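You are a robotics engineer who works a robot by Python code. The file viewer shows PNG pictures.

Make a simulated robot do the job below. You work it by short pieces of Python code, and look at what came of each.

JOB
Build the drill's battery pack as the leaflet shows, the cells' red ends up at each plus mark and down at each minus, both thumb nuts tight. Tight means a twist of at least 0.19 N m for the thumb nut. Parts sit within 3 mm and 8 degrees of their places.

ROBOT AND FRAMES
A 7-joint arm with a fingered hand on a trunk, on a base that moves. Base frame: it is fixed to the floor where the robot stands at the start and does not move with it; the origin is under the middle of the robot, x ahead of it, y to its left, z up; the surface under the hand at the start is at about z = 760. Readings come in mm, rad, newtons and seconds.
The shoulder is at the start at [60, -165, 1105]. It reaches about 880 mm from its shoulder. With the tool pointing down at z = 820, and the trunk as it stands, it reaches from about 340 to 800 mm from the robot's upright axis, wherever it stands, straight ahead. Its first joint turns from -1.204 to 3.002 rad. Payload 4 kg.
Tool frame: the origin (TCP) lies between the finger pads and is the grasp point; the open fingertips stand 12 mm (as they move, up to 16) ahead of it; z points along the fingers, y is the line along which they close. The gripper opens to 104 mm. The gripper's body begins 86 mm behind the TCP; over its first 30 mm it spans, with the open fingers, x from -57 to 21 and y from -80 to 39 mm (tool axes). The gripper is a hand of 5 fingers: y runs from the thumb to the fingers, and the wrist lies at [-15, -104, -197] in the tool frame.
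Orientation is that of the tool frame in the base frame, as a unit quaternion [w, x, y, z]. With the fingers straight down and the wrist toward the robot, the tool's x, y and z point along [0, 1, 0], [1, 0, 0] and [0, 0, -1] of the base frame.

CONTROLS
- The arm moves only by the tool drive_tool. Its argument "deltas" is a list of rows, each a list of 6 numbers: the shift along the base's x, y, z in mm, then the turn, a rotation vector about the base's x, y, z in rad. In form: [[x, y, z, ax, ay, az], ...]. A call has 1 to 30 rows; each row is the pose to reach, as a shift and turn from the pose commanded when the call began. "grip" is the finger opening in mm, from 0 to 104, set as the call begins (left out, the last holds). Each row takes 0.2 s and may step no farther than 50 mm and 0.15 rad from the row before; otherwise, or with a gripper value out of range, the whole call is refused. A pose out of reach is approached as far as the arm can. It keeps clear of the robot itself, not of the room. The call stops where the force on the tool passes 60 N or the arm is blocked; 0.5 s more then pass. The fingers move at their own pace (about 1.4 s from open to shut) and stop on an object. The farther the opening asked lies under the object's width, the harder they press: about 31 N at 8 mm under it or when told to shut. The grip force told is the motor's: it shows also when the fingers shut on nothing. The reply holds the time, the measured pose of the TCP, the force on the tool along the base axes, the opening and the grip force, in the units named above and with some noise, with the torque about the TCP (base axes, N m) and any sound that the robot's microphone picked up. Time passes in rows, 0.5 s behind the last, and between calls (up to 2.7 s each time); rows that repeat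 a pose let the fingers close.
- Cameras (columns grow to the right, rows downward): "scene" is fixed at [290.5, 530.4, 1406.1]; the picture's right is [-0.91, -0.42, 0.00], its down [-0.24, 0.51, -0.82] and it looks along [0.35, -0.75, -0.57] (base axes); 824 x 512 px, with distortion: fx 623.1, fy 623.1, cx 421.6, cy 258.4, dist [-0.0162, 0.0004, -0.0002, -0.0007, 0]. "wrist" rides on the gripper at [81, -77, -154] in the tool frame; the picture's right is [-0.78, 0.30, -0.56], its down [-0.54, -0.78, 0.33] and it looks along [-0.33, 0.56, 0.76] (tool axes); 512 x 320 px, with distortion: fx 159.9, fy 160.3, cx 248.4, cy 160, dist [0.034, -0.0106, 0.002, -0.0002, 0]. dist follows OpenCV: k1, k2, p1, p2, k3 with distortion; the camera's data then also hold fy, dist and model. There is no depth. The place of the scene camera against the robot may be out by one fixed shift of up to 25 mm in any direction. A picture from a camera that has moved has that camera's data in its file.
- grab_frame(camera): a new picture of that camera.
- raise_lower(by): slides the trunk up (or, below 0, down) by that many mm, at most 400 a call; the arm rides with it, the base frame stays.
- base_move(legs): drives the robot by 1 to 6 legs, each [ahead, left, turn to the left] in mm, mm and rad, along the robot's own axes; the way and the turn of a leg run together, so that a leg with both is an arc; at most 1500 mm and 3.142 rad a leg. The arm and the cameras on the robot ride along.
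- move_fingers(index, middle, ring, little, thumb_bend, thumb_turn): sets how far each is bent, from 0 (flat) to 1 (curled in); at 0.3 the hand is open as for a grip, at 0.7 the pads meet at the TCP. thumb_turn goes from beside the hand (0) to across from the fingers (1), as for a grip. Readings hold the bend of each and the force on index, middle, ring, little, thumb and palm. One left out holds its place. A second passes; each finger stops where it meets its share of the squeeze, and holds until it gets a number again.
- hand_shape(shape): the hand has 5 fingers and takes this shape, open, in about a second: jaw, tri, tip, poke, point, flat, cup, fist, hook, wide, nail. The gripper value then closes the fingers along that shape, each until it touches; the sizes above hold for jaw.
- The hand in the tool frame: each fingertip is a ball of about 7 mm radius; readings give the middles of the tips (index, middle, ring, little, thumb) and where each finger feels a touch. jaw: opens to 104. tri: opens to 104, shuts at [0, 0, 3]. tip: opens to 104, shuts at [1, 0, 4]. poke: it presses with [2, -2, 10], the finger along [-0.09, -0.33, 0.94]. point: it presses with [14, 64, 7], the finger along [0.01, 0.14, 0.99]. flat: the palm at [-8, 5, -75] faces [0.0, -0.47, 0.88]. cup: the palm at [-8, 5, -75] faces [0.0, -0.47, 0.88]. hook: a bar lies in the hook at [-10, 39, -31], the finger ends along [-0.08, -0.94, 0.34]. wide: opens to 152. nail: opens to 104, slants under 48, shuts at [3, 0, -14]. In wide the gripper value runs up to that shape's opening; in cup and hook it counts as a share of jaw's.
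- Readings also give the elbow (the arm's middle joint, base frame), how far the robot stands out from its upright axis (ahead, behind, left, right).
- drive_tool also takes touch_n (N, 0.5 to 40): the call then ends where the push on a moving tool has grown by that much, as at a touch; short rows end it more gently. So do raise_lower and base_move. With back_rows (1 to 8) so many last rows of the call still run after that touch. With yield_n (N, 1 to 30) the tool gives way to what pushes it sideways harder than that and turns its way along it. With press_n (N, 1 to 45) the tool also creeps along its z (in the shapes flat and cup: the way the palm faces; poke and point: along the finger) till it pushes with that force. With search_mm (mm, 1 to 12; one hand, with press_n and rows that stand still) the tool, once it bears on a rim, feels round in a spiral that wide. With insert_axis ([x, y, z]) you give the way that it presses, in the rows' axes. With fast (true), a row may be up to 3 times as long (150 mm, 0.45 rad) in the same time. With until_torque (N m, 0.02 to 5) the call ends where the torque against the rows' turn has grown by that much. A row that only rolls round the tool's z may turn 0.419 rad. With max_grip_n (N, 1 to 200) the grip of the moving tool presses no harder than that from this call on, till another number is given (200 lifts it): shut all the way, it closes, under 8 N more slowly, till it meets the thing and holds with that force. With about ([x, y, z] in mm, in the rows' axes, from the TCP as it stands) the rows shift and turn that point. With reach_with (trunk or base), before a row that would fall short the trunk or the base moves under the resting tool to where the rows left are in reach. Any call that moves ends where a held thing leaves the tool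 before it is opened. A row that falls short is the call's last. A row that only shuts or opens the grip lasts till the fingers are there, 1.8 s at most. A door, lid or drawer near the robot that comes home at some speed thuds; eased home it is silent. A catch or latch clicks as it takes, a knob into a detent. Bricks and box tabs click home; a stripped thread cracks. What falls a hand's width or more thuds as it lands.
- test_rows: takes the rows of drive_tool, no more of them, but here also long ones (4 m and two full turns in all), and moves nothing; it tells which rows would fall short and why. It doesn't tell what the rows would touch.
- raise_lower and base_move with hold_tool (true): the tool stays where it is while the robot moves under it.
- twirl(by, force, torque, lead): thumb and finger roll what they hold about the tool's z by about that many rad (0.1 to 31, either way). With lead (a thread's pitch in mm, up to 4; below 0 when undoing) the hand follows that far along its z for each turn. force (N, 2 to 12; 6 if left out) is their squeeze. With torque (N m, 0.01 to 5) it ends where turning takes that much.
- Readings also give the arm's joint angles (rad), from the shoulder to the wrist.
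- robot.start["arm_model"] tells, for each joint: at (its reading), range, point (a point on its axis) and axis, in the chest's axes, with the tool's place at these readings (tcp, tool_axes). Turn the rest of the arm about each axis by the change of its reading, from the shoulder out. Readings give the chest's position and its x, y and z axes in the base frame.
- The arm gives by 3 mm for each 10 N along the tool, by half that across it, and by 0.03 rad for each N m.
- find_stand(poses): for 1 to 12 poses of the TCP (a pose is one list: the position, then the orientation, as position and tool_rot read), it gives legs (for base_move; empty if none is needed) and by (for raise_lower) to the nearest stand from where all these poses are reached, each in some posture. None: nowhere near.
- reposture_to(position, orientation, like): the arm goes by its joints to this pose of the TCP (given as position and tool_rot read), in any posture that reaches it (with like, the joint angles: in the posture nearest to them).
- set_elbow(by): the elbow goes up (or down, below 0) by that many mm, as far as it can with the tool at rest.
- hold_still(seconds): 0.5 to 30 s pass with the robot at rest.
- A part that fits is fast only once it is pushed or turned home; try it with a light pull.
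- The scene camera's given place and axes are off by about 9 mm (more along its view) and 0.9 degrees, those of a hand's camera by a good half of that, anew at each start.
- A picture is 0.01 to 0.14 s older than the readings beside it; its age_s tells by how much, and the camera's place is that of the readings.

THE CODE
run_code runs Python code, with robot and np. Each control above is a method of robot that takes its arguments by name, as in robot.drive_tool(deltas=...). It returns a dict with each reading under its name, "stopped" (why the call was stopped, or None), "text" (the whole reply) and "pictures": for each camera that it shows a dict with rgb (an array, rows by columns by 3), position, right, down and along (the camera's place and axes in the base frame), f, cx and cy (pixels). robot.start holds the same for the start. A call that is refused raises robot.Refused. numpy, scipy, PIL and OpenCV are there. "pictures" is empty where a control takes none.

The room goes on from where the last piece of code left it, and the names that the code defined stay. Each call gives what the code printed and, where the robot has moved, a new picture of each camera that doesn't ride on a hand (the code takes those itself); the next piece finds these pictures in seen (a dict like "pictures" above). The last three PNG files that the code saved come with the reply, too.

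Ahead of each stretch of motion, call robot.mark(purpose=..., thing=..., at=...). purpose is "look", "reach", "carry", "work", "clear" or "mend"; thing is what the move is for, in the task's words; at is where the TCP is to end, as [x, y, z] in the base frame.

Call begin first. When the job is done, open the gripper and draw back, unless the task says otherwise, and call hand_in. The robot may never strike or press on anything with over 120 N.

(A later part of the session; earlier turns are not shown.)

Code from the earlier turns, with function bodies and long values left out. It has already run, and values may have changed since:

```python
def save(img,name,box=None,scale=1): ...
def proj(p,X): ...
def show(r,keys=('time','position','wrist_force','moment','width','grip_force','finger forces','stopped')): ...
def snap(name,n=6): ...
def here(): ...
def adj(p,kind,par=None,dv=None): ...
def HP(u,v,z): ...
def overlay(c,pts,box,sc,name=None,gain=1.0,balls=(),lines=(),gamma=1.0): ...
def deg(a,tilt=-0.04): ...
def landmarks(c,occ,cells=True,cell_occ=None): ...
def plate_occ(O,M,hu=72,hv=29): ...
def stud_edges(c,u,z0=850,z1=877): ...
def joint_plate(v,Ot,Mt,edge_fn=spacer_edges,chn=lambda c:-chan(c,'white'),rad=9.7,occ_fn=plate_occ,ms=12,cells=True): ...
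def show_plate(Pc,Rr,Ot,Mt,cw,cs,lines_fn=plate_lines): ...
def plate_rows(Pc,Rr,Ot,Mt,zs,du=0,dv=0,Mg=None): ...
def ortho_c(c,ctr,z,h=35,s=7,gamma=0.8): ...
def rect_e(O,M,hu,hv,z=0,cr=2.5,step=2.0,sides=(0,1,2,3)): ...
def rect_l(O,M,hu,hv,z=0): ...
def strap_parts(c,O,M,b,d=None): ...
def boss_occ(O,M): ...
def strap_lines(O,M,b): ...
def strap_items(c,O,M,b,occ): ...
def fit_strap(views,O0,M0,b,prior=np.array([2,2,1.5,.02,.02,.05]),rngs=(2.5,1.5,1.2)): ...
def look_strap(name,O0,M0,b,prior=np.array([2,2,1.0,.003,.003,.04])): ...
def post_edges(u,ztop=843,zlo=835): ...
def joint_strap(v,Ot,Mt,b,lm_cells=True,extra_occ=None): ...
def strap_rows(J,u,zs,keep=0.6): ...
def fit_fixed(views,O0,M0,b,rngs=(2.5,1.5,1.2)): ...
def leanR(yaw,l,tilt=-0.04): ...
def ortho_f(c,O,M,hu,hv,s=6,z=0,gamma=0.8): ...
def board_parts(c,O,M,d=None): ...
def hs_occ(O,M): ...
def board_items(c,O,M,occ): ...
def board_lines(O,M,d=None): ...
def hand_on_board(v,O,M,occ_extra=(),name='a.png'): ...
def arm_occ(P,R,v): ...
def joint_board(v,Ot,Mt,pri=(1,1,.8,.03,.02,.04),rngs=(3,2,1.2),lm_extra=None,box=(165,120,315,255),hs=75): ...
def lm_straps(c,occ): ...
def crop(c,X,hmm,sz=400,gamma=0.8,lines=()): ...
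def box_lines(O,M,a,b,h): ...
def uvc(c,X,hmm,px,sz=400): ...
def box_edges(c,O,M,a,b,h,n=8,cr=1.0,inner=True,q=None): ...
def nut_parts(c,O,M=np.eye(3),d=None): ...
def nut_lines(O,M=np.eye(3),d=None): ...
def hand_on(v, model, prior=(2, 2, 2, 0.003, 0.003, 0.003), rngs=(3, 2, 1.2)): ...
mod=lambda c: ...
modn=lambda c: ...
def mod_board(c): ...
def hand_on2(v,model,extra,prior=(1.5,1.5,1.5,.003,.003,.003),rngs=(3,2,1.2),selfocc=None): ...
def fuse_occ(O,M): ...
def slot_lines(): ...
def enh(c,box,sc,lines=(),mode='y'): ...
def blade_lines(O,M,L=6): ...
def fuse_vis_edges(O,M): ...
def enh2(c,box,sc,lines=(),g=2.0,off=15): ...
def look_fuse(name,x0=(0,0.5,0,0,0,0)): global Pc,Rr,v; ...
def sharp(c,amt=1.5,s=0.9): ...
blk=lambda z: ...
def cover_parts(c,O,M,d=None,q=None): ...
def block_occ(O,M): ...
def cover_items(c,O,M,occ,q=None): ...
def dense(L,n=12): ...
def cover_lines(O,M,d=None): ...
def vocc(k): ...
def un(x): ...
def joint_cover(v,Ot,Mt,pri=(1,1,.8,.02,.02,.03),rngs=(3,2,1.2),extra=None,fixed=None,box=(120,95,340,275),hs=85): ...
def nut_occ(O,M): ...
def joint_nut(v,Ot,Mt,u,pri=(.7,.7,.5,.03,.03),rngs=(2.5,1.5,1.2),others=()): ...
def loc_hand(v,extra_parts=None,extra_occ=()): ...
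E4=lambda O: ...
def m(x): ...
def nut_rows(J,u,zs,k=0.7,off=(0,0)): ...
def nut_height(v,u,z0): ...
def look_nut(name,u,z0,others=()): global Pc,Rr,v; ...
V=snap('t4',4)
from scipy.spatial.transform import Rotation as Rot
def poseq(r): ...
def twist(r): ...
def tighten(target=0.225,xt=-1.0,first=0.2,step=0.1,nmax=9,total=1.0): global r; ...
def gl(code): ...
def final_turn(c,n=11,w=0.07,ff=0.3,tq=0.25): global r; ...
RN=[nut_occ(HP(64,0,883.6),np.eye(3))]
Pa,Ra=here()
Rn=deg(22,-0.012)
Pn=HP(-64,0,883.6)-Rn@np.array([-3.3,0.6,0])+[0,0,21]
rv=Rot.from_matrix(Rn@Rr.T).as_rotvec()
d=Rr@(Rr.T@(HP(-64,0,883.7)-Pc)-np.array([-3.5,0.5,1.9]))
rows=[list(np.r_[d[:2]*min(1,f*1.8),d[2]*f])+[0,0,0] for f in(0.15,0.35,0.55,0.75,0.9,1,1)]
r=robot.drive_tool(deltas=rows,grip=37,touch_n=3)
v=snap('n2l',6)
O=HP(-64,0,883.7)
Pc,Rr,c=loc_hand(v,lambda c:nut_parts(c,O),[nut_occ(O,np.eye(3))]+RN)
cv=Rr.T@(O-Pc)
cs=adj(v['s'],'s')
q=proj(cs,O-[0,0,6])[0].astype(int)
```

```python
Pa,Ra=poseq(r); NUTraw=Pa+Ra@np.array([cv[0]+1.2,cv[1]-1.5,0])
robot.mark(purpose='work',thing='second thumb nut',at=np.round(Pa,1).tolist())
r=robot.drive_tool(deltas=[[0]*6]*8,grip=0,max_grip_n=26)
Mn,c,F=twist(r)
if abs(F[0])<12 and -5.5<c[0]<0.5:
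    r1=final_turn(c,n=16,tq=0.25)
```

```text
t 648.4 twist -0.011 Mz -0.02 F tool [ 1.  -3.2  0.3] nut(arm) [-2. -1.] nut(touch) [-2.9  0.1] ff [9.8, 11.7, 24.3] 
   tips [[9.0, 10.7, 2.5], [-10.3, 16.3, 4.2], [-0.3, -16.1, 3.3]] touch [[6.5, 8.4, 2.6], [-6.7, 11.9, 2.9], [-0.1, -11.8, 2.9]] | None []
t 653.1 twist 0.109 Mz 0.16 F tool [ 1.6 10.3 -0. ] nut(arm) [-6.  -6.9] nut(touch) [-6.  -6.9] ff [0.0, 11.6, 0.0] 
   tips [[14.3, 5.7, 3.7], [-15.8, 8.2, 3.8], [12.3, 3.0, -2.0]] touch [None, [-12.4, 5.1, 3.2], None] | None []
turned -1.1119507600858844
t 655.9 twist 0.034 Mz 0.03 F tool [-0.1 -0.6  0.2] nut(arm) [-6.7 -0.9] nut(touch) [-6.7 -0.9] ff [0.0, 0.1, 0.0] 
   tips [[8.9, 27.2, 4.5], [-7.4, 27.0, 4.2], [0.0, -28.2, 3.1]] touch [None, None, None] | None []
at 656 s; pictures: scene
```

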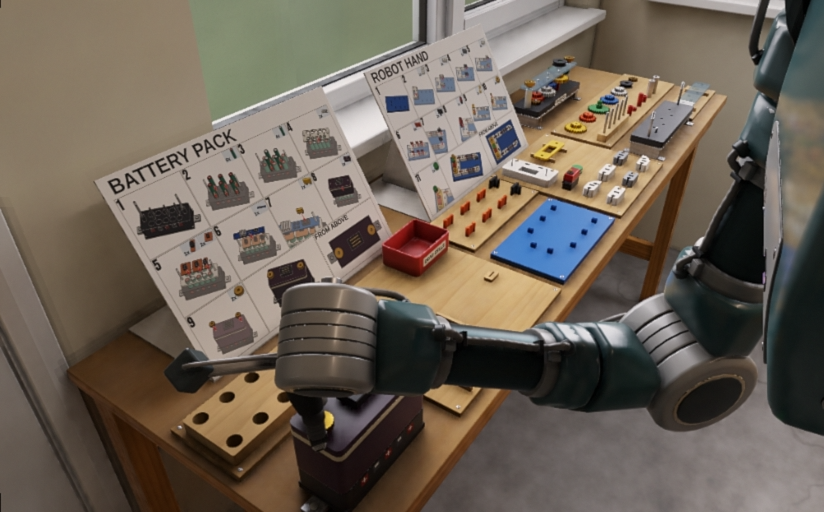

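```python
v=snap('n2m',8); O=HP(-64,0,883.7)
Pc,Rr,c=loc_hand(v,lambda c:nut_parts(c,O),[nut_occ(O,np.eye(3))]+RN); cv=Rr.T@(O-Pc); print('nut in tool',np.round(cv,2),Pc,np.round(Rr[2],3))
cs=adj(v['s'],'s'); q=proj(cs,O-[0,0,6])[0].astype(int)
save(np.vstack([np.hstack([overlay(c,[],(205,160,280,220),10,lines=l,gamma=0.65),overlay(cs,[],(q[0]-37,q[1]-30,q[0]+38,q[1]+30),10,lines=l,gamma=0.65)]) for l in(nut_lines(O),[])]),'a.png')
print(r1['text']); print(r['text'])
```

```text
corr [ 0.47  2.07 -0.89] [-0.0056 -0.0013 -0.002 ] (287, 293, 0.07) [200, 3, 9, 13, 11, 12, 30, 15]
nut in tool [-5.87  0.3   3.93] [576.38071049 176.89713488 887.64644122] [ 0.003  0.009 -1.   ]
time: 653.1
position: [579.2, 169.2, 886.7]
tool_rot: [0.008, 0.943, 0.332, 0.003]
wrist_force: [7.7, -7.0, 0.2]
moment: [-0.01, 0.01, 0.16]
width: 2.2
grip_force: 26.2
shape: tri
bend: [0.69, 0.69, 1.0, 1.0, 0.74, 0.97]
finger forces: [0.0, 11.6, 0.1, 0.0, 0.0, 0.0]
fingertips: [[14.3, 5.7, 3.7], [-15.8, 8.2, 3.8], [-25.1, -3.9, -65.6], [-37.2, -4.8, -71.0], [12.3, 3.0, -2.0]]
touch: [-, [-12.4, 5.1, 3.2], -, -, -]
joint angles: [0.094, 0.028, -0.658, 1.847, -0.611, -1.831, 1.368]
elbow: [257.9, 53.5, 998.7]
joints allow a turn about the tool's z of: [0.524, -5.236]
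trunk travel left (down, up): [-830.0, 80.0]
robot x, y, heading: [148.8, 211.7, -0.003]
stands out: [471.0, 240.0, 240.0, 241.0]
chest position: [152.6, 211.2, 1335.3]
chest axes: [[1.0, 0.0015, -0.0026], [-0.0015, 1.0, 0.0024], [0.0026, -0.0024, 1.0]]
time: 655.9
position: [576.0, 174.2, 888.1]
tool_rot: [0.002, 0.944, 0.329, 0.003]
wrist_force: [-0.5, 0.4, -0.2]
moment: [0.02, -0.02, 0.03]
width: 41.7
grip_force: 0.1
shape: tri
bend: [0.55, 0.54, 0.95, 0.96, 0.53, 1.0]
finger forces: [0.0, 0.1, 0.0, 0.0, 0.0, 0.0]
fingertips: [[8.9, 27.2, 4.5], [-7.4, 27.0, 4.2], [-25.3, -6.8, -54.6], [-36.0, -7.2, -61.9], [0.0, -28.2, 3.1]]
joint angles: [0.091, 0.019, -0.654, 1.852, -0.607, -1.841, 1.368]
elbow: [254.6, 55.4, 1001.3]
joints allow a turn about the tool's z of: [0.349, -5.236]
trunk travel left (down, up): [-830.0, 80.0]
robot x, y, heading: [148.8, 211.8, -0.003]
stands out: [474.0, 240.0, 240.0, 240.0]
chest position: [150.0, 212.6, 1335.6]
chest axes: [[1.0, 0.0016, -0.0014], [-0.0016, 1.0, 0.0011], [0.0014, -0.0011, 1.0]]
at 656 s; pictures: a.png
```

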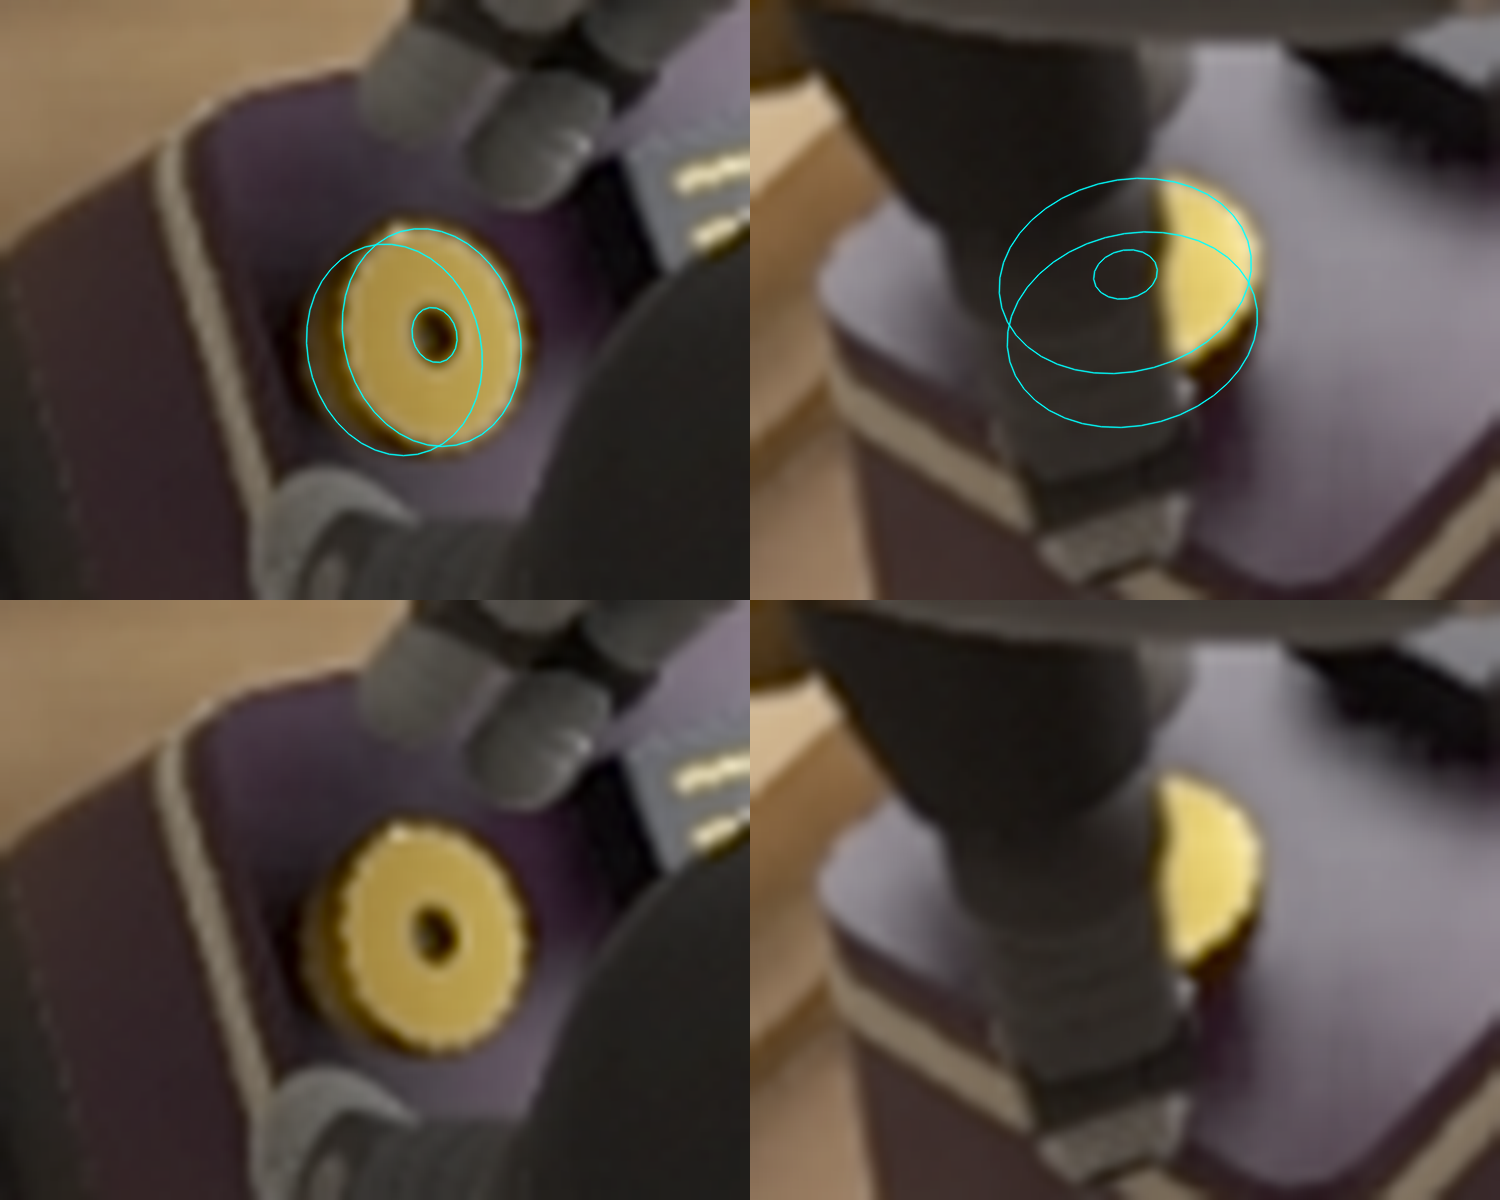

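```python
Pa,Ra=here()
Rn=deg(22,-0.012)
Pn=HP(-64,0,883.7)-Rn@np.array([-3.0,0.3,1.9])
d=Pn-Pc; rv=Rot.from_matrix(Rn@Rr.T).as_rotvec(); print(d,rv)
assert 0.9<rv[2]<1.3
robot.mark(purpose='mend',thing='second thumb nut',at=np.round(Pa+d,1).tolist())
t_=np.arange(1,12)/11; fs=list(0.45*t_+0.55*(3*t_**2-2*t_**3))+[1,1]
rows=[list(np.r_[d[:2]*f,d[2]*f**4])+list(rv*f) for f in fs]
r=robot.drive_tool(deltas=rows,grip=40); show(r)
v=snap('n2n',8); O=HP(-64,0,883.7)
Pc,Rr,c=loc_hand(v,lambda c:nut_parts(c,O),[nut_occ(O,np.eye(3))]+RN); cv=Rr.T@(O-Pc); print('nut in tool',np.round(cv,2),Pc,np.round(Rr[2],3))
cs=adj(v['s'],'s'); q=proj(cs,O-[0,0,6])[0].astype(int)
save(np.vstack([np.hstack([overlay(c,[],(205,160,280,220),10,lines=l,gamma=0.65),overlay(cs,[],(q[0]-37,q[1]-30,q[0]+38,q[1]+30),10,lines=l,gamma=0.65)]) for l in(nut_lines(O),[])]),'a.png')
```

```text
[-5.35533989 -1.03731915 -2.05017793] [-0.00411767 -0.00231239  1.12056328]
time 658.6 | position [570.8, 172.7, 886.4] | wrist_force [-0.6, 0.4, -0.1] | moment [0.02, 0.03, 0.02] | width 41.8 | grip_force 0.0 | finger forces [0.0, 0.0, 0.0, 0.0, 0.0, 0.0] | stopped None
   >> mean force: [-0.49, -0.02, -0.2]
corr [-1.25  1.38  0.07] [-0.0016 -0.0051 -0.0028] (218, 224, 0.18) [40, 39, 18, 14, 33, 34, 30, 13, 3]
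nut in tool [-3.02  1.83  3.03] [569.50368601 175.57304761 886.66756687] [-0.01   0.015 -1.   ]
at 659 s; pictures: scene, a.png
```

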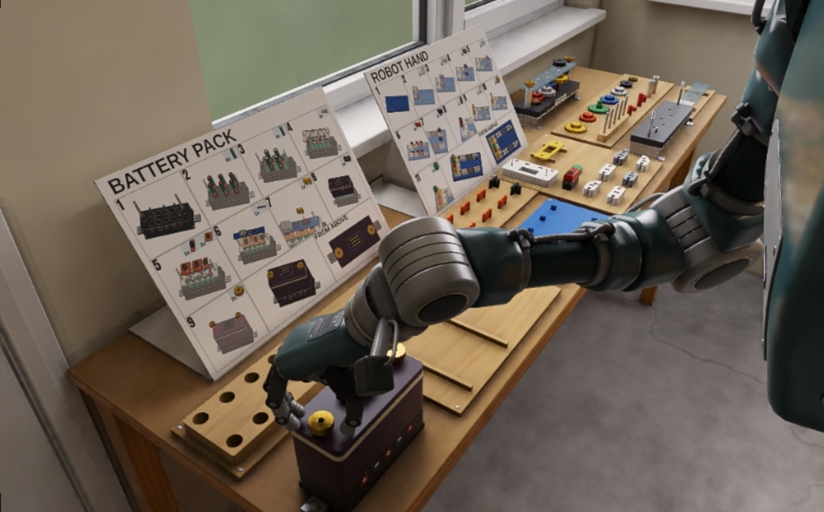

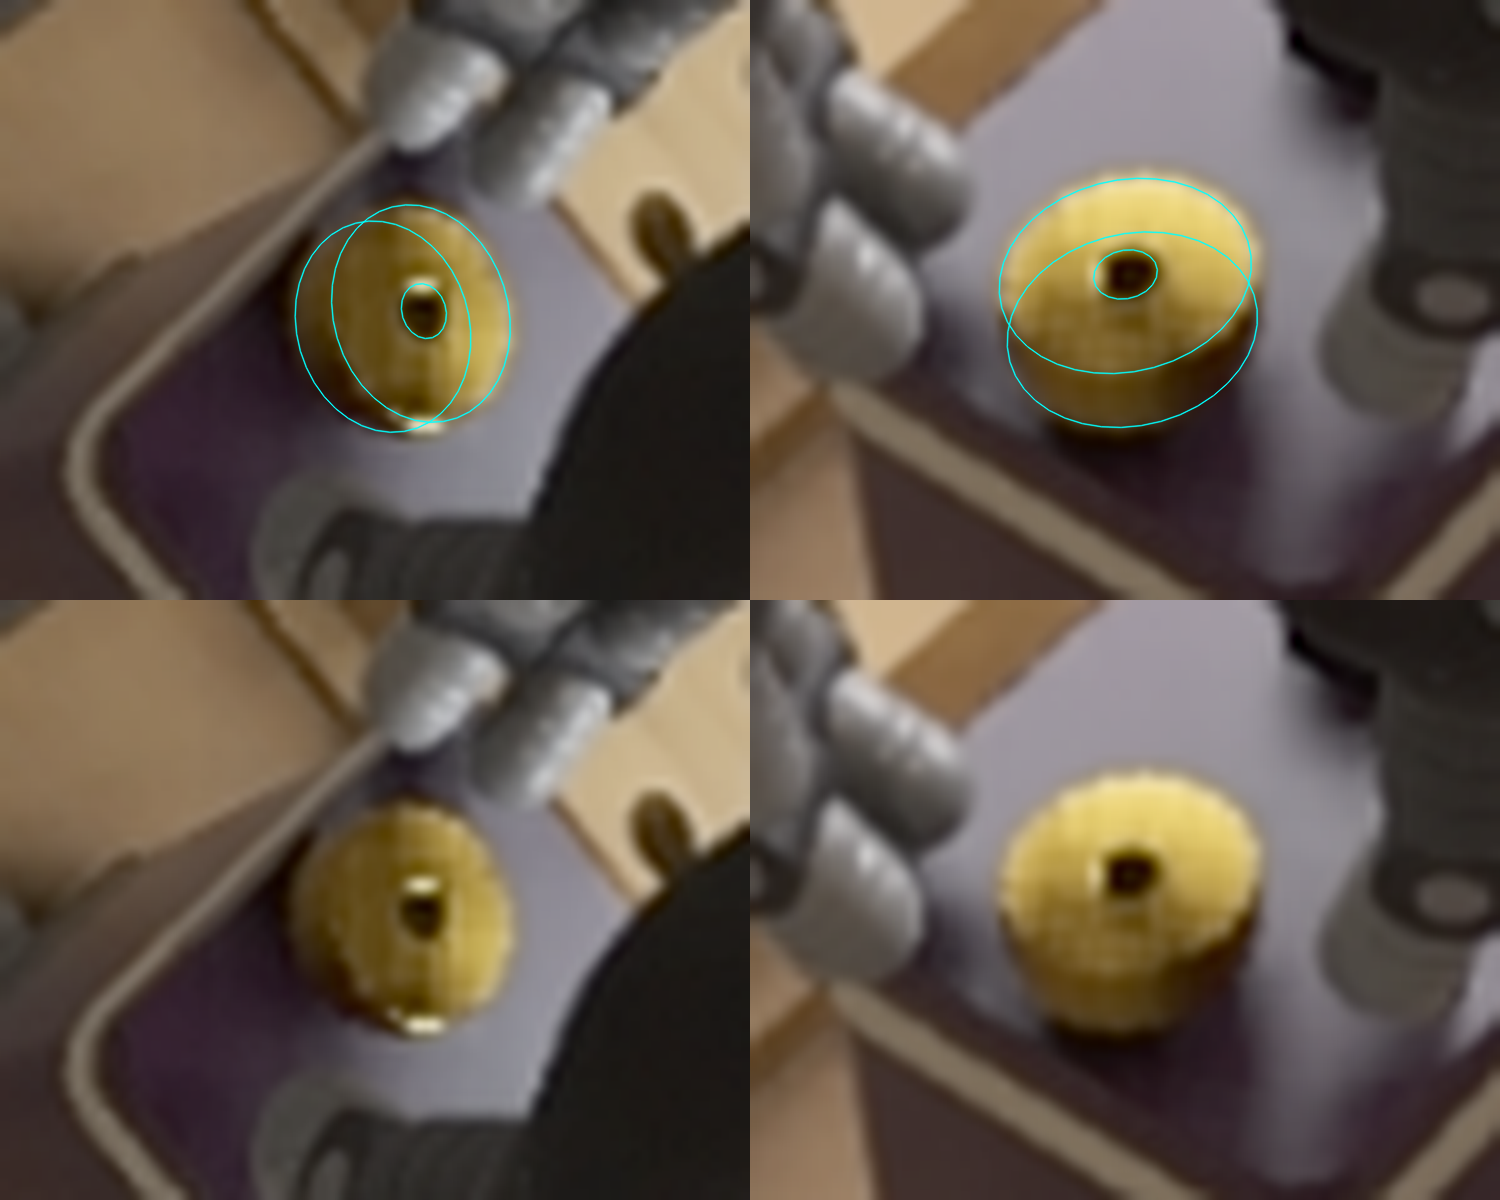

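```python
Pa,Ra=poseq(r); NUTraw=Pa+Ra@np.array([cv[0]+0.8,cv[1]-1.2,0])
d=Ra@(cv-np.array([-3.0,0.4,1.8]))
robot.mark(purpose='work',thing='second thumb nut',at=np.round(Pa+d,1).tolist())
r=robot.drive_tool(deltas=[list(d*0.6)+[0,0,0]]+[list(d)+[0,0,0]]*7,grip=0,max_grip_n=26)
Mn,c,F=twist(r); M0=Mn
def stage(c,n,dx,tq=None,w=0.07):
    global r
    Pa,Ra=poseq(r); ab=Ra@np.r_[c,0]; ab[2]=0; xa=Ra[:,0].copy(); xa[2]=0
    rows=[list(Rot.from_rotvec([0,0,-w*(i+1)]).apply(xa)*dx*min(1,(i+1)/min(n,5)))+[0,0,-w*(i+1)] for i in range(n)]
    kw={} if tq is None else {'until_torque':float(tq)}
    r=robot.drive_tool(deltas=rows,about=ab.tolist(),**kw)
    print('-- stage n',n,'dx',round(dx,2),'tq',tq,'turned',round(Rot.from_matrix(poseq(r)[1]@Ra.T).as_rotvec()[2],3))
    return twist(r)
if abs(F[0])<12 and -5.5<c[0]<0.5:
    Mn,c,F=stage(c,4,float(np.clip(c[0]+2.6,-1,1.2)))
    for k in range(2):
        if r['stopped'] or Mn>=0.235 or abs(F[0])>14 or not -6<c[0]<2.5: break
        Mn,c,F=stage(c,6 if k==0 else 4,float(np.clip(c[0]+3.2,-1.5,2)),tq=round(max(0.25-Mn,0.05),3))
r1=r
robot.mark(purpose='clear',thing='second thumb nut',at=np.round(poseq(r)[0]+[0,0,3],1).tolist())
r=robot.drive_tool(deltas=[[0]*6,[0]*6,[0,0,1.5,0,0,0],[0,0,3,0,0,0]],grip=40); twist(r)
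```

```text
t 660.7 twist 0.049 Mz 0.04 F tool [ 1.7 -2.5 -0.4] nut(arm) [-2.6  0.3] nut(touch) [-3.3 -0.5] ff [6.4, 8.7, 16.5] 
   tips [[7.9, 12.0, 3.1], [-8.9, 14.6, 3.4], [-0.2, -17.1, 2.9]] touch [[5.8, 7.9, 3.1], [-7.0, 10.7, 2.5], [-0.9, -12.1, 3.4]] | None []
-- stage n 4 dx -0.69 tq None turned -0.269
t 662.2 twist 0.141 Mz 0.13 F tool [ 6.1 -2.8  0.3] nut(arm) [-3.1 -0. ] nut(touch) [-4.5  0.3] ff [13.6, 11.2, 23.6] 
   tips [[8.0, 11.2, 2.3], [-10.1, 15.6, 2.9], [-3.8, -17.3, 1.3]] touch [[4.8, 8.4, 2.9], [-8.4, 11.9, 3.1], [-3.3, -11.7, 2.8]] | None []
-- stage n 6 dx -1.32 tq 0.109 turned -0.405
t 664.9 twist 0.187 Mz 0.18 F tool [-1.5 -3.3 -0.8] nut(arm) [-1.5  0.5] nut(touch) [-2.1 -0.2] ff [21.4, 17.3, 26.4] 
   tips [[8.6, 12.4, 2.7], [-9.6, 15.6, 3.2], [-0.6, -16.9, 1.7]] touch [[6.4, 8.8, 3.2], [-5.7, 11.5, 3.0], [-1.7, -12.3, 1.8]] | stopped in row 6: the torque grew by the amount asked; the commanded pose is now the measured one []
t 666.8 twist -0.001 Mz 0.0 F tool [-0.3  0.8  0.3] nut(arm) [-2.   1.8] nut(touch) [-2.   1.8] ff [0.0, 0.0, 0.1] 
   tips [[9.4, 27.3, 3.6], [-8.5, 26.9, 4.0], [-0.3, -26.7, 2.9]] touch [None, None, None] | None []
at 667 s; pictures: scene
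```

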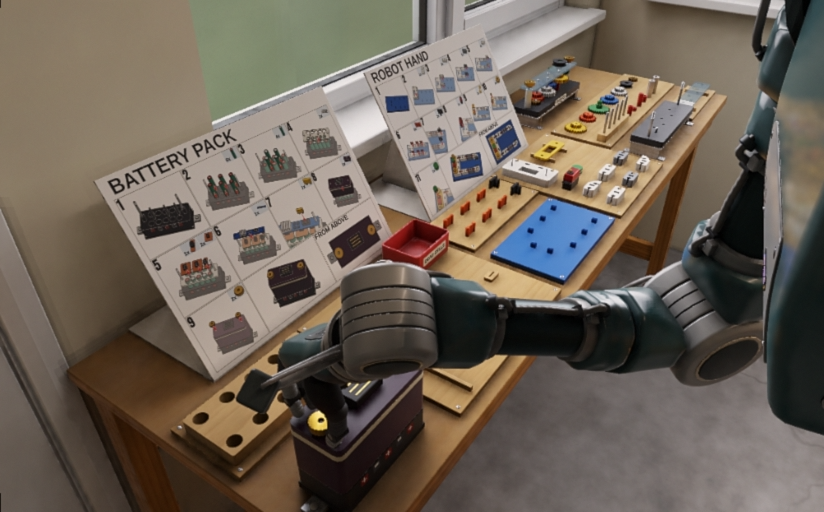

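```python
g_=robot.grab_frame(camera='wrist'); print(g_['text'][:300])
v=snap('n2o',8); O=HP(-64,0,883.7)
Pc,Rr,c=loc_hand(v,lambda c:nut_parts(c,O),[nut_occ(O,np.eye(3))]+RN); cv=Rr.T@(O-Pc); print('nut in tool',np.round(cv,2),Pc,np.round(Rr[2],3))
Pa,Ra=here()
Rn=deg(22,-0.012)
Pn=HP(-64,0,883.7)-Rn@np.array([-2.7,-0.2,1.5])
d=Pn-Pc; rv=Rot.from_matrix(Rn@Rr.T).as_rotvec(); print(d,rv)
assert 0.5<rv[2]<0.85
robot.mark(purpose='reach',thing='second thumb nut',at=np.round(Pa+d,1).tolist())
t_=np.arange(1,8)/7; fs=list(0.45*t_+0.55*(3*t_**2-2*t_**3))+[1]
rows=[list(np.r_[d[:2]*f,d[2]*f**3])+list(rv*f) for f in fs]
r=robot.drive_tool(deltas=rows,grip=40); show(r)
v=snap('n2p',8)
Pc,Rr,c=loc_hand(v,lambda c:nut_parts(c,O),[nut_occ(O,np.eye(3))]+RN); cv=Rr.T@(O-Pc); print('nut in tool',np.round(cv,2),Pc,np.round(Rr[2],3))
cs=adj(v['s'],'s'); q=proj(cs,O-[0,0,6])[0].astype(int)
save(np.vstack([np.hstack([overlay(c,[],(205,160,280,220),10,lines=l,gamma=0.65),overlay(cs,[],(q[0]-37,q[1]-30,q[0]+38,q[1]+30),10,lines=l,gamma=0.65)]) for l in(nut_lines(O),[])]),'a.png')
```

```text
taken
corr [ 1.45  0.57 -0.41] [-0.0029 -0.0035 -0.0005] (222, 227, 0.09) [140, 5, 13, 2, 11, 12, 30, 13, 1]
nut in tool [-3.18  0.94  2.43] [572.53408033 176.27772354 886.13338558] [ 0.003  0.012 -1.   ]
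[-0.9508646  -0.60119827 -0.93109364] [-0.00327098  0.00048892  0.67930601]
time 668.6 | position [573.5, 171.0, 886.9] | wrist_force [-0.8, 0.1, -0.1] | moment [0.01, -0.02, 0.0] | width 39.9 | grip_force 0.0 | finger forces [0.1, 0.0, 0.0, 0.0, 0.0, 0.0] | stopped None
corr [-0.7   0.74 -0.53] [-0.0008 -0.005  -0.0024] (226, 227, 0.18) [39, 40, 19, 15, 34, 34, 30, 13, 3]
nut in tool [-1.39 -0.44  3.31] [572.07318639 174.4579946  887.00300549] [-0.005  0.012 -1.   ]
at 669 s; pictures: scene, a.png
```

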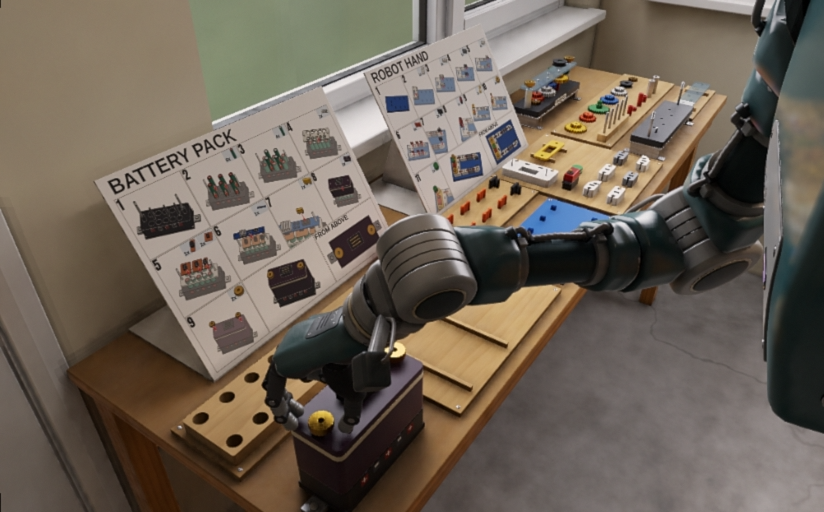

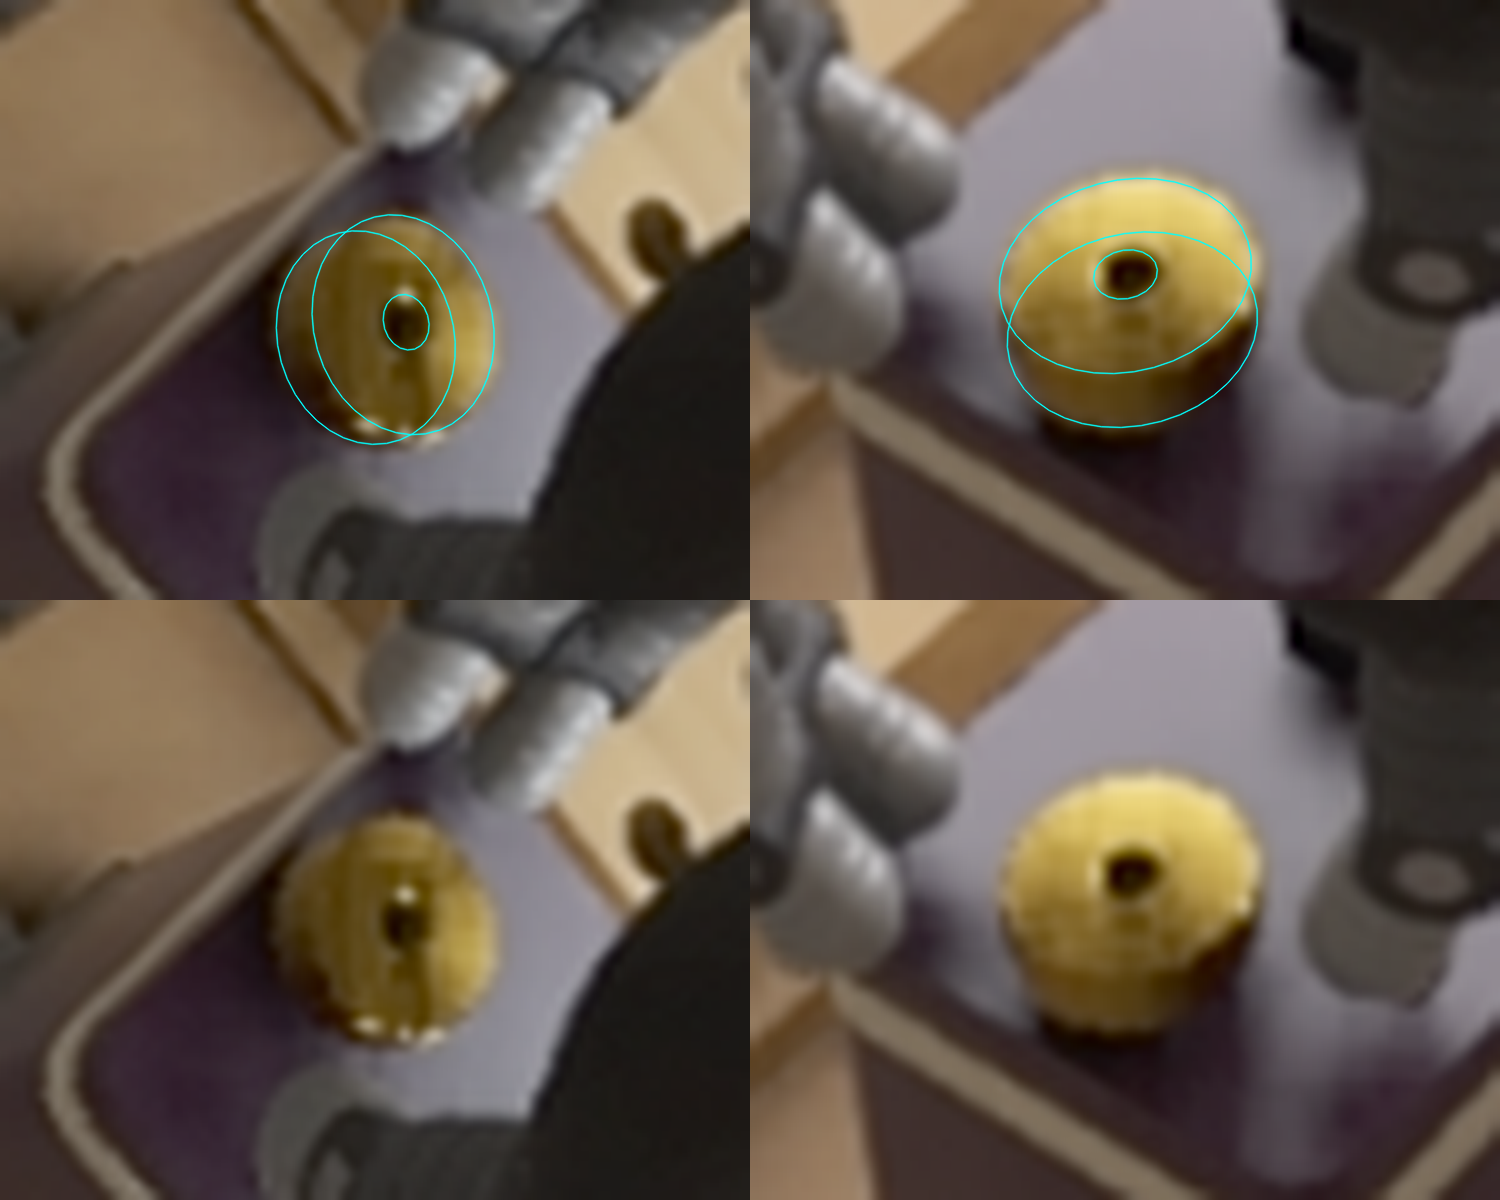

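```python
Pa,Ra=poseq(r); NUTraw=Pa+Ra@np.array([cv[0]+0.5,cv[1]-1.0,0])
d=Ra@(cv-np.array([-2.5,0.0,1.7]))
robot.mark(purpose='work',thing='second thumb nut',at=np.round(Pa+d,1).tolist())
r=robot.drive_tool(deltas=[list(d*0.6)+[0,0,0]]+[list(d)+[0,0,0]]*7,grip=0,max_grip_n=27)
Mn,c,F=twist(r); LOGL=[]
if abs(F[0])<12 and -5.5<c[0]<0.5:
    for n in (6,3,3,2):
        Mn,c,F=stage(c,n,float(np.clip(0.8*(c[0]+2.8),-1.3,1.5)),tq=round(max(0.32-Mn,0.06),3)); LOGL.append(Mn)
        if r['stopped'] or Mn>=0.235 or abs(F[0])>14 or not -6.5<c[0]<2.5: break
r1=r
robot.mark(purpose='clear',thing='second thumb nut',at=np.round(poseq(r)[0]+[0,0,3],1).tolist())
r=robot.drive_tool(deltas=[[0]*6,[0]*6,[0,0,1.5,0,0,0],[0,0,3,0,0,0]],grip=40); twist(r)
```

```text
t 670.7 twist 0.015 Mz 0.0 F tool [ 5.1 -1.4  0.1] nut(arm) [-5.2  0.3] nut(touch) [-6.5 -1.1] ff [10.9, 15.1, 23.3] 
   tips [[7.8, 9.0, 2.7], [-11.1, 16.0, 3.9], [2.6, -14.6, 1.5]] touch [[3.9, 6.2, 3.3], [-8.8, 10.6, 3.4], [0.7, -10.8, 1.7]] | None []
t 673.4 twist 0.012 Mz 0.01 F tool [ 0.6 -0.4  0.2] nut(arm) [-3.8 -0.8] nut(touch) [-3.8 -0.8] ff [0.0, 0.1, 0.1] 
   tips [[7.6, 27.2, 3.4], [-9.2, 26.6, 3.7], [-0.3, -28.5, 3.3]] touch [None, None, None] | None []
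at 673 s; pictures: scene
```

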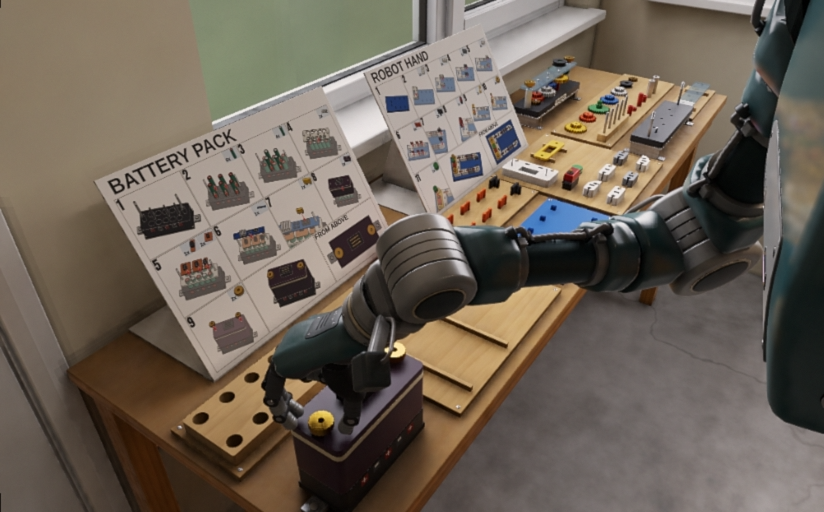

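```python
v=snap('n2q',8)
Pc,Rr,c=loc_hand(v,lambda c:nut_parts(c,O),[nut_occ(O,np.eye(3))]+RN); cv=Rr.T@(O-Pc); print('nut in tool',np.round(cv,2),Pc,np.round(Rr[2],3), here()[0], r['position'])
cs=adj(v['s'],'s'); q=proj(cs,O-[0,0,6])[0].astype(int)
save(np.vstack([np.hstack([overlay(c,[],(205,160,280,220),10,lines=l,gamma=0.65),overlay(cs,[],(q[0]-37,q[1]-30,q[0]+38,q[1]+30),10,lines=l,gamma=0.65)]) for l in(nut_lines(O),[])]),'a.png')
```

```text
corr [-0.65  1.19 -0.01] [ 0.     -0.0042 -0.002 ] (224, 227, 0.17) [41, 39, 18, 15, 34, 34, 30, 13, 3]
nut in tool [-3.1   0.29  4.33] [570.98218318 175.96376488 888.01468111] [-0.003  0.011 -1.   ] [571.62738655 174.77369911 888.02659051] [572.2, 173.7, 888.1]
at 673 s; pictures: a.png
```

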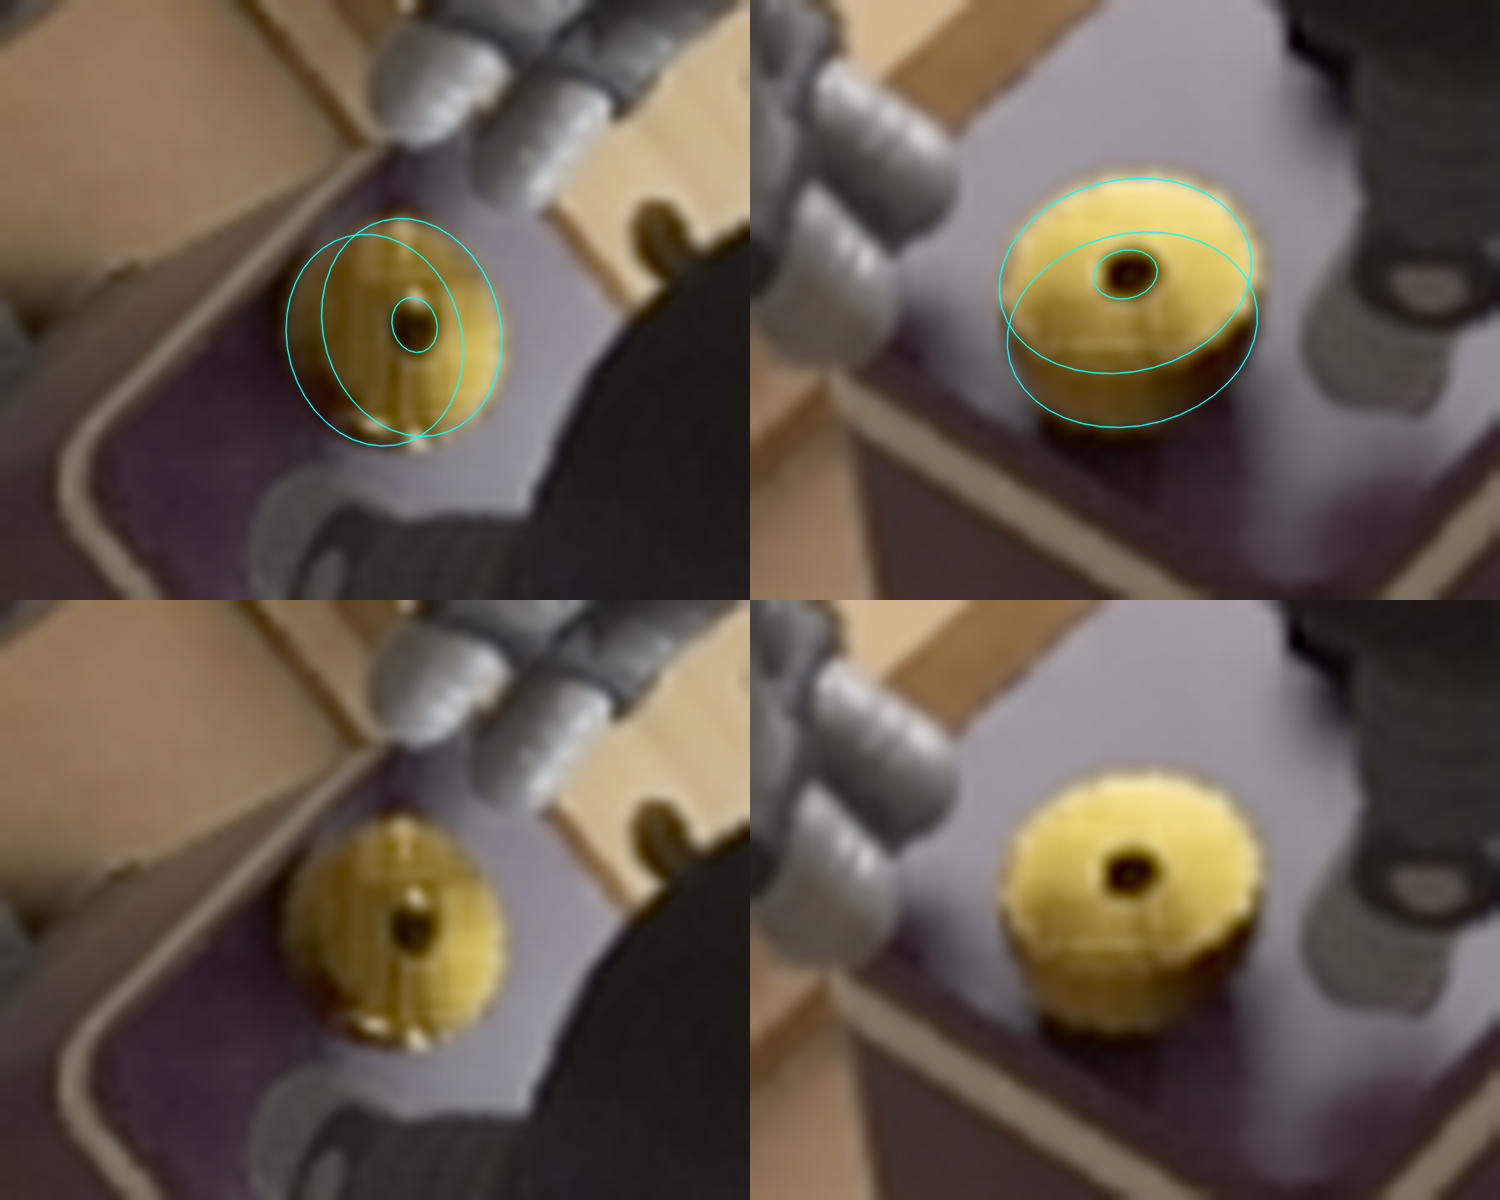

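```python
Pa,Ra=poseq(r); NUTraw=Pa+Ra@np.array([cv[0],cv[1]-1.0,0])
d=Ra@(cv-np.array([-1.9,0.2,1.6]))
robot.mark(purpose='work',thing='second thumb nut',at=np.round(Pa+d,1).tolist())
r=robot.drive_tool(deltas=[list(d*0.7)+[0,0,0]]+[list(d)+[0,0,0]]*7,grip=0,max_grip_n=26)
Mn,c,F=twist(r); LOGL=[]
if abs(F[0])<12 and -7<c[0]<1.5:
    for n in (5,3,3,3):
        Mn,c,F=stage(c,n,float(np.clip(0.8*(c[0]+2.8),-2.5,2.0)),tq=round(max(0.32-Mn,0.06),3)); LOGL.append(Mn)
        if r['stopped'] or Mn>=0.235 or abs(F[0])>14 or not -7<c[0]<2.5: break
r1=r
robot.mark(purpose='clear',thing='second thumb nut',at=np.round(poseq(r)[0]+[0,0,3],1).tolist())
r=robot.drive_tool(deltas=[[0]*6,[0]*6,[0,0,1.5,0,0,0],[0,0,3,0,0,0]],grip=40); twist(r)
```

```text
t 675.4 twist 0.009 Mz 0.01 F tool [-0.8  0.3  0.5] nut(arm) [-1.2 -0.2] nut(touch) [-0.4 -1. ] ff [8.7, 8.9, 16.2] 
   tips [[9.5, 12.6, 4.0], [-9.3, 13.6, 3.7], [-0.7, -19.0, 1.6]] touch [[7.2, 9.3, 3.9], [-7.2, 9.8, 4.7], [0.4, -13.9, 0.8]] | None []
-- stage n 5 dx 1.9 tq 0.311 turned -0.341
t 676.8 twist 0.127 Mz 0.13 F tool [ 2.3  1.3 -0.3] nut(arm) [-4.3 -0.2] nut(touch) [-3.6 -0.7] ff [9.5, 13.9, 20.8] 
   tips [[9.3, 9.2, 2.9], [-12.5, 14.6, 3.9], [-0.1, -16.0, 1.6]] touch [[7.2, 5.9, 3.4], [-11.5, 9.1, 4.2], [-1.0, -13.2, 2.6]] | None []
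-- stage n 3 dx -0.63 tq 0.193 turned -0.215
t 677.8 twist 0.079 Mz 0.08 F tool [ 2.6  0.9 -0.1] nut(arm) [-3.3 -0.1] nut(touch) [-3.9 -1.1] ff [13.7, 18.5, 23.0] 
   tips [[9.3, 9.2, 2.9], [-5.5, 15.3, 4.2], [-1.7, -16.7, 2.0]] touch [[5.6, 7.1, 2.7], [-5.9, 11.5, 4.6], [-2.3, -13.7, 2.4]] | None []
-- stage n 3 dx -0.89 tq 0.241 turned -0.21
t 678.9 twist 0.121 Mz 0.12 F tool [-0.2 -2.4 -0.1] nut(arm) [-0.7  0.3] nut(touch) [-0.4  0. ] ff [19.9, 19.8, 23.1] 
   tips [[10.6, 10.8, 3.2], [-8.7, 12.6, 3.9], [-0.8, -17.1, 0.6]] touch [[8.2, 8.6, 3.3], [-7.2, 9.8, 3.8], [0.6, -11.7, 2.0]] | None []
-- stage n 3 dx 1.89 tq 0.199 turned -0.208
t 680.3 twist 0.144 Mz 0.16 F tool [-7.3  2.1  0.2] nut(arm) [ 1.4 -0.9] nut(touch) [ 2.2 -2.9] ff [14.8, 16.6, 27.2] 
   tips [[9.0, 12.0, 3.4], [-4.1, 12.9, 3.2], [-2.2, -19.0, 2.0]] touch [[7.7, 8.3, 2.5], [-1.6, 8.8, 2.8], [-0.2, -15.0, 2.1]] | None []
t 683.4 twist -0.002 Mz 0.0 F tool [ 1.4  0.9 -0.3] nut(arm) [-2.9 -0.6] nut(touch) [-2.9 -0.6] ff [0.1, 0.1, 0.0] 
   tips [[7.3, 25.8, 2.9], [-8.5, 26.9, 4.1], [-0.1, -28.5, 3.6]] touch [None, None, None] | None []
at 683 s; pictures: scene
```

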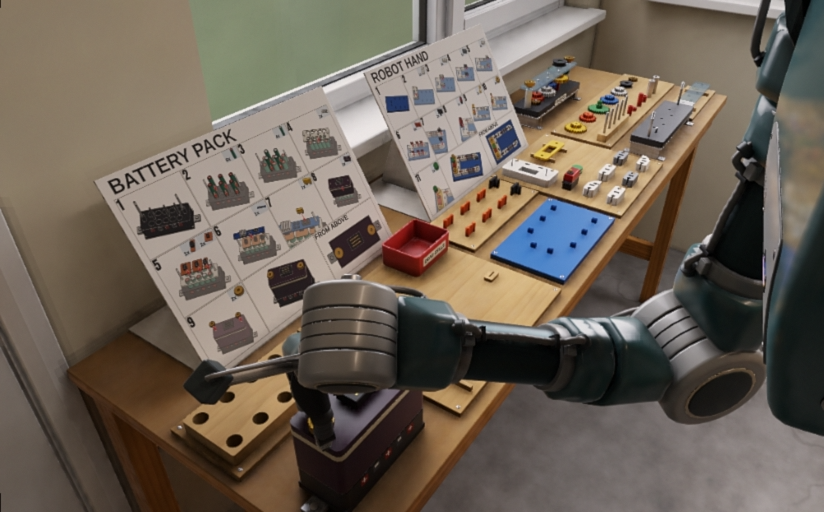

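```python
from scipy.ndimage import map_coordinates,gaussian_filter1d
print(list(V.keys()))
def rimprof(vv,O,cam='s',rad=12.7,dz=0,n=720):
    c=adj(vv[cam],cam); a=np.arange(n)*2*np.pi/n
    pts=O+np.c_[rad*np.cos(a),rad*np.sin(a),np.full(n,dz)]
    uv=proj(c,pts); g=np.asarray(c['rgb'],float)[...,:2].mean(2)
    return a,map_coordinates(g,[uv[:,1],uv[:,0]],order=3)
def phase(vv,O,a0,a1,Ns,rad=12.7,dz=0):
    a,p=rimprof(vv,O,rad=rad,dz=dz); p=np.log(p+10); p=p-gaussian_filter1d(p,14,mode='wrap')
    k=(np.degrees(a)>=a0)&(np.degrees(a)<=a1); w=np.hanning(k.sum())
    return [np.sum(w*p[k]*np.exp(-1j*N*a[k]))/w.sum() for N in Ns]
Ns=np.arange(12,33)
for nm_,zz in(('n2g',887.5),('n2k',883.7),('n2l',883.7),('n2n',883.7),('n2p',883.7),('n2q',883.7)):
    z_=phase(V[nm_],HP(-64,0,zz),70,190,Ns); print(nm_,np.round(np.abs(z_)*1000).astype(int))
ims=[]
for nm_ in('n2k','n2l','n2n','n2p','n2q'):
    cs=adj(V[nm_]['s'],'s'); q=proj(cs,HP(-64,0,881))[0].astype(int)
    ims.append(overlay(cs,[],(q[0]-17,q[1]-16,q[0]+18,q[1]+17),14,lines=[],gamma=0.7))
save(np.vstack([np.hstack(ims[:3]),np.hstack(ims[3:]+[ims[0]*0])]),'a.png')
```

```text
['w', 's', 'r', 't5', 't6', 't7', 't8', 't9', 't10', 't11', 't12', 't13', 't14', 'n2a', 'n2b', 'n2c', 'n2d', 'n2e', 'n2f', 'n2g', 'n2h', 'n2i', 'n2j', 'n2k', 'n2l', 'n2m', 'n2n', 'n2o', 'n2p', 'n2q']
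n2g [ 8  7  5  2 11 23 36 46 50 47 39 27 17  8  4  3  3  4  5  4  3]
n2k [ 3  6  9 12 16 22 27 31 33 30 24 18 11  8  8  8  8  7  5  4  3]
n2l [24 23 19 16 13 10  7  5  3  2  1  3  6  8  8  7  4  3  4  4  4]
n2n [17 18 19 21 23 25 25 25 22 18 12  7  3  3  5  5  5  5  5  4  2]
n2p [ 8 11 12 12 10  8 10 13 14 13 10  6  5  5  6  6  6  6  6  6  6]
n2q [ 5  6  9 12 15 16 16 17 19 19 18 16 13 12 11 10  9  8  8  8  7]
at 683 s; pictures: a.png
```

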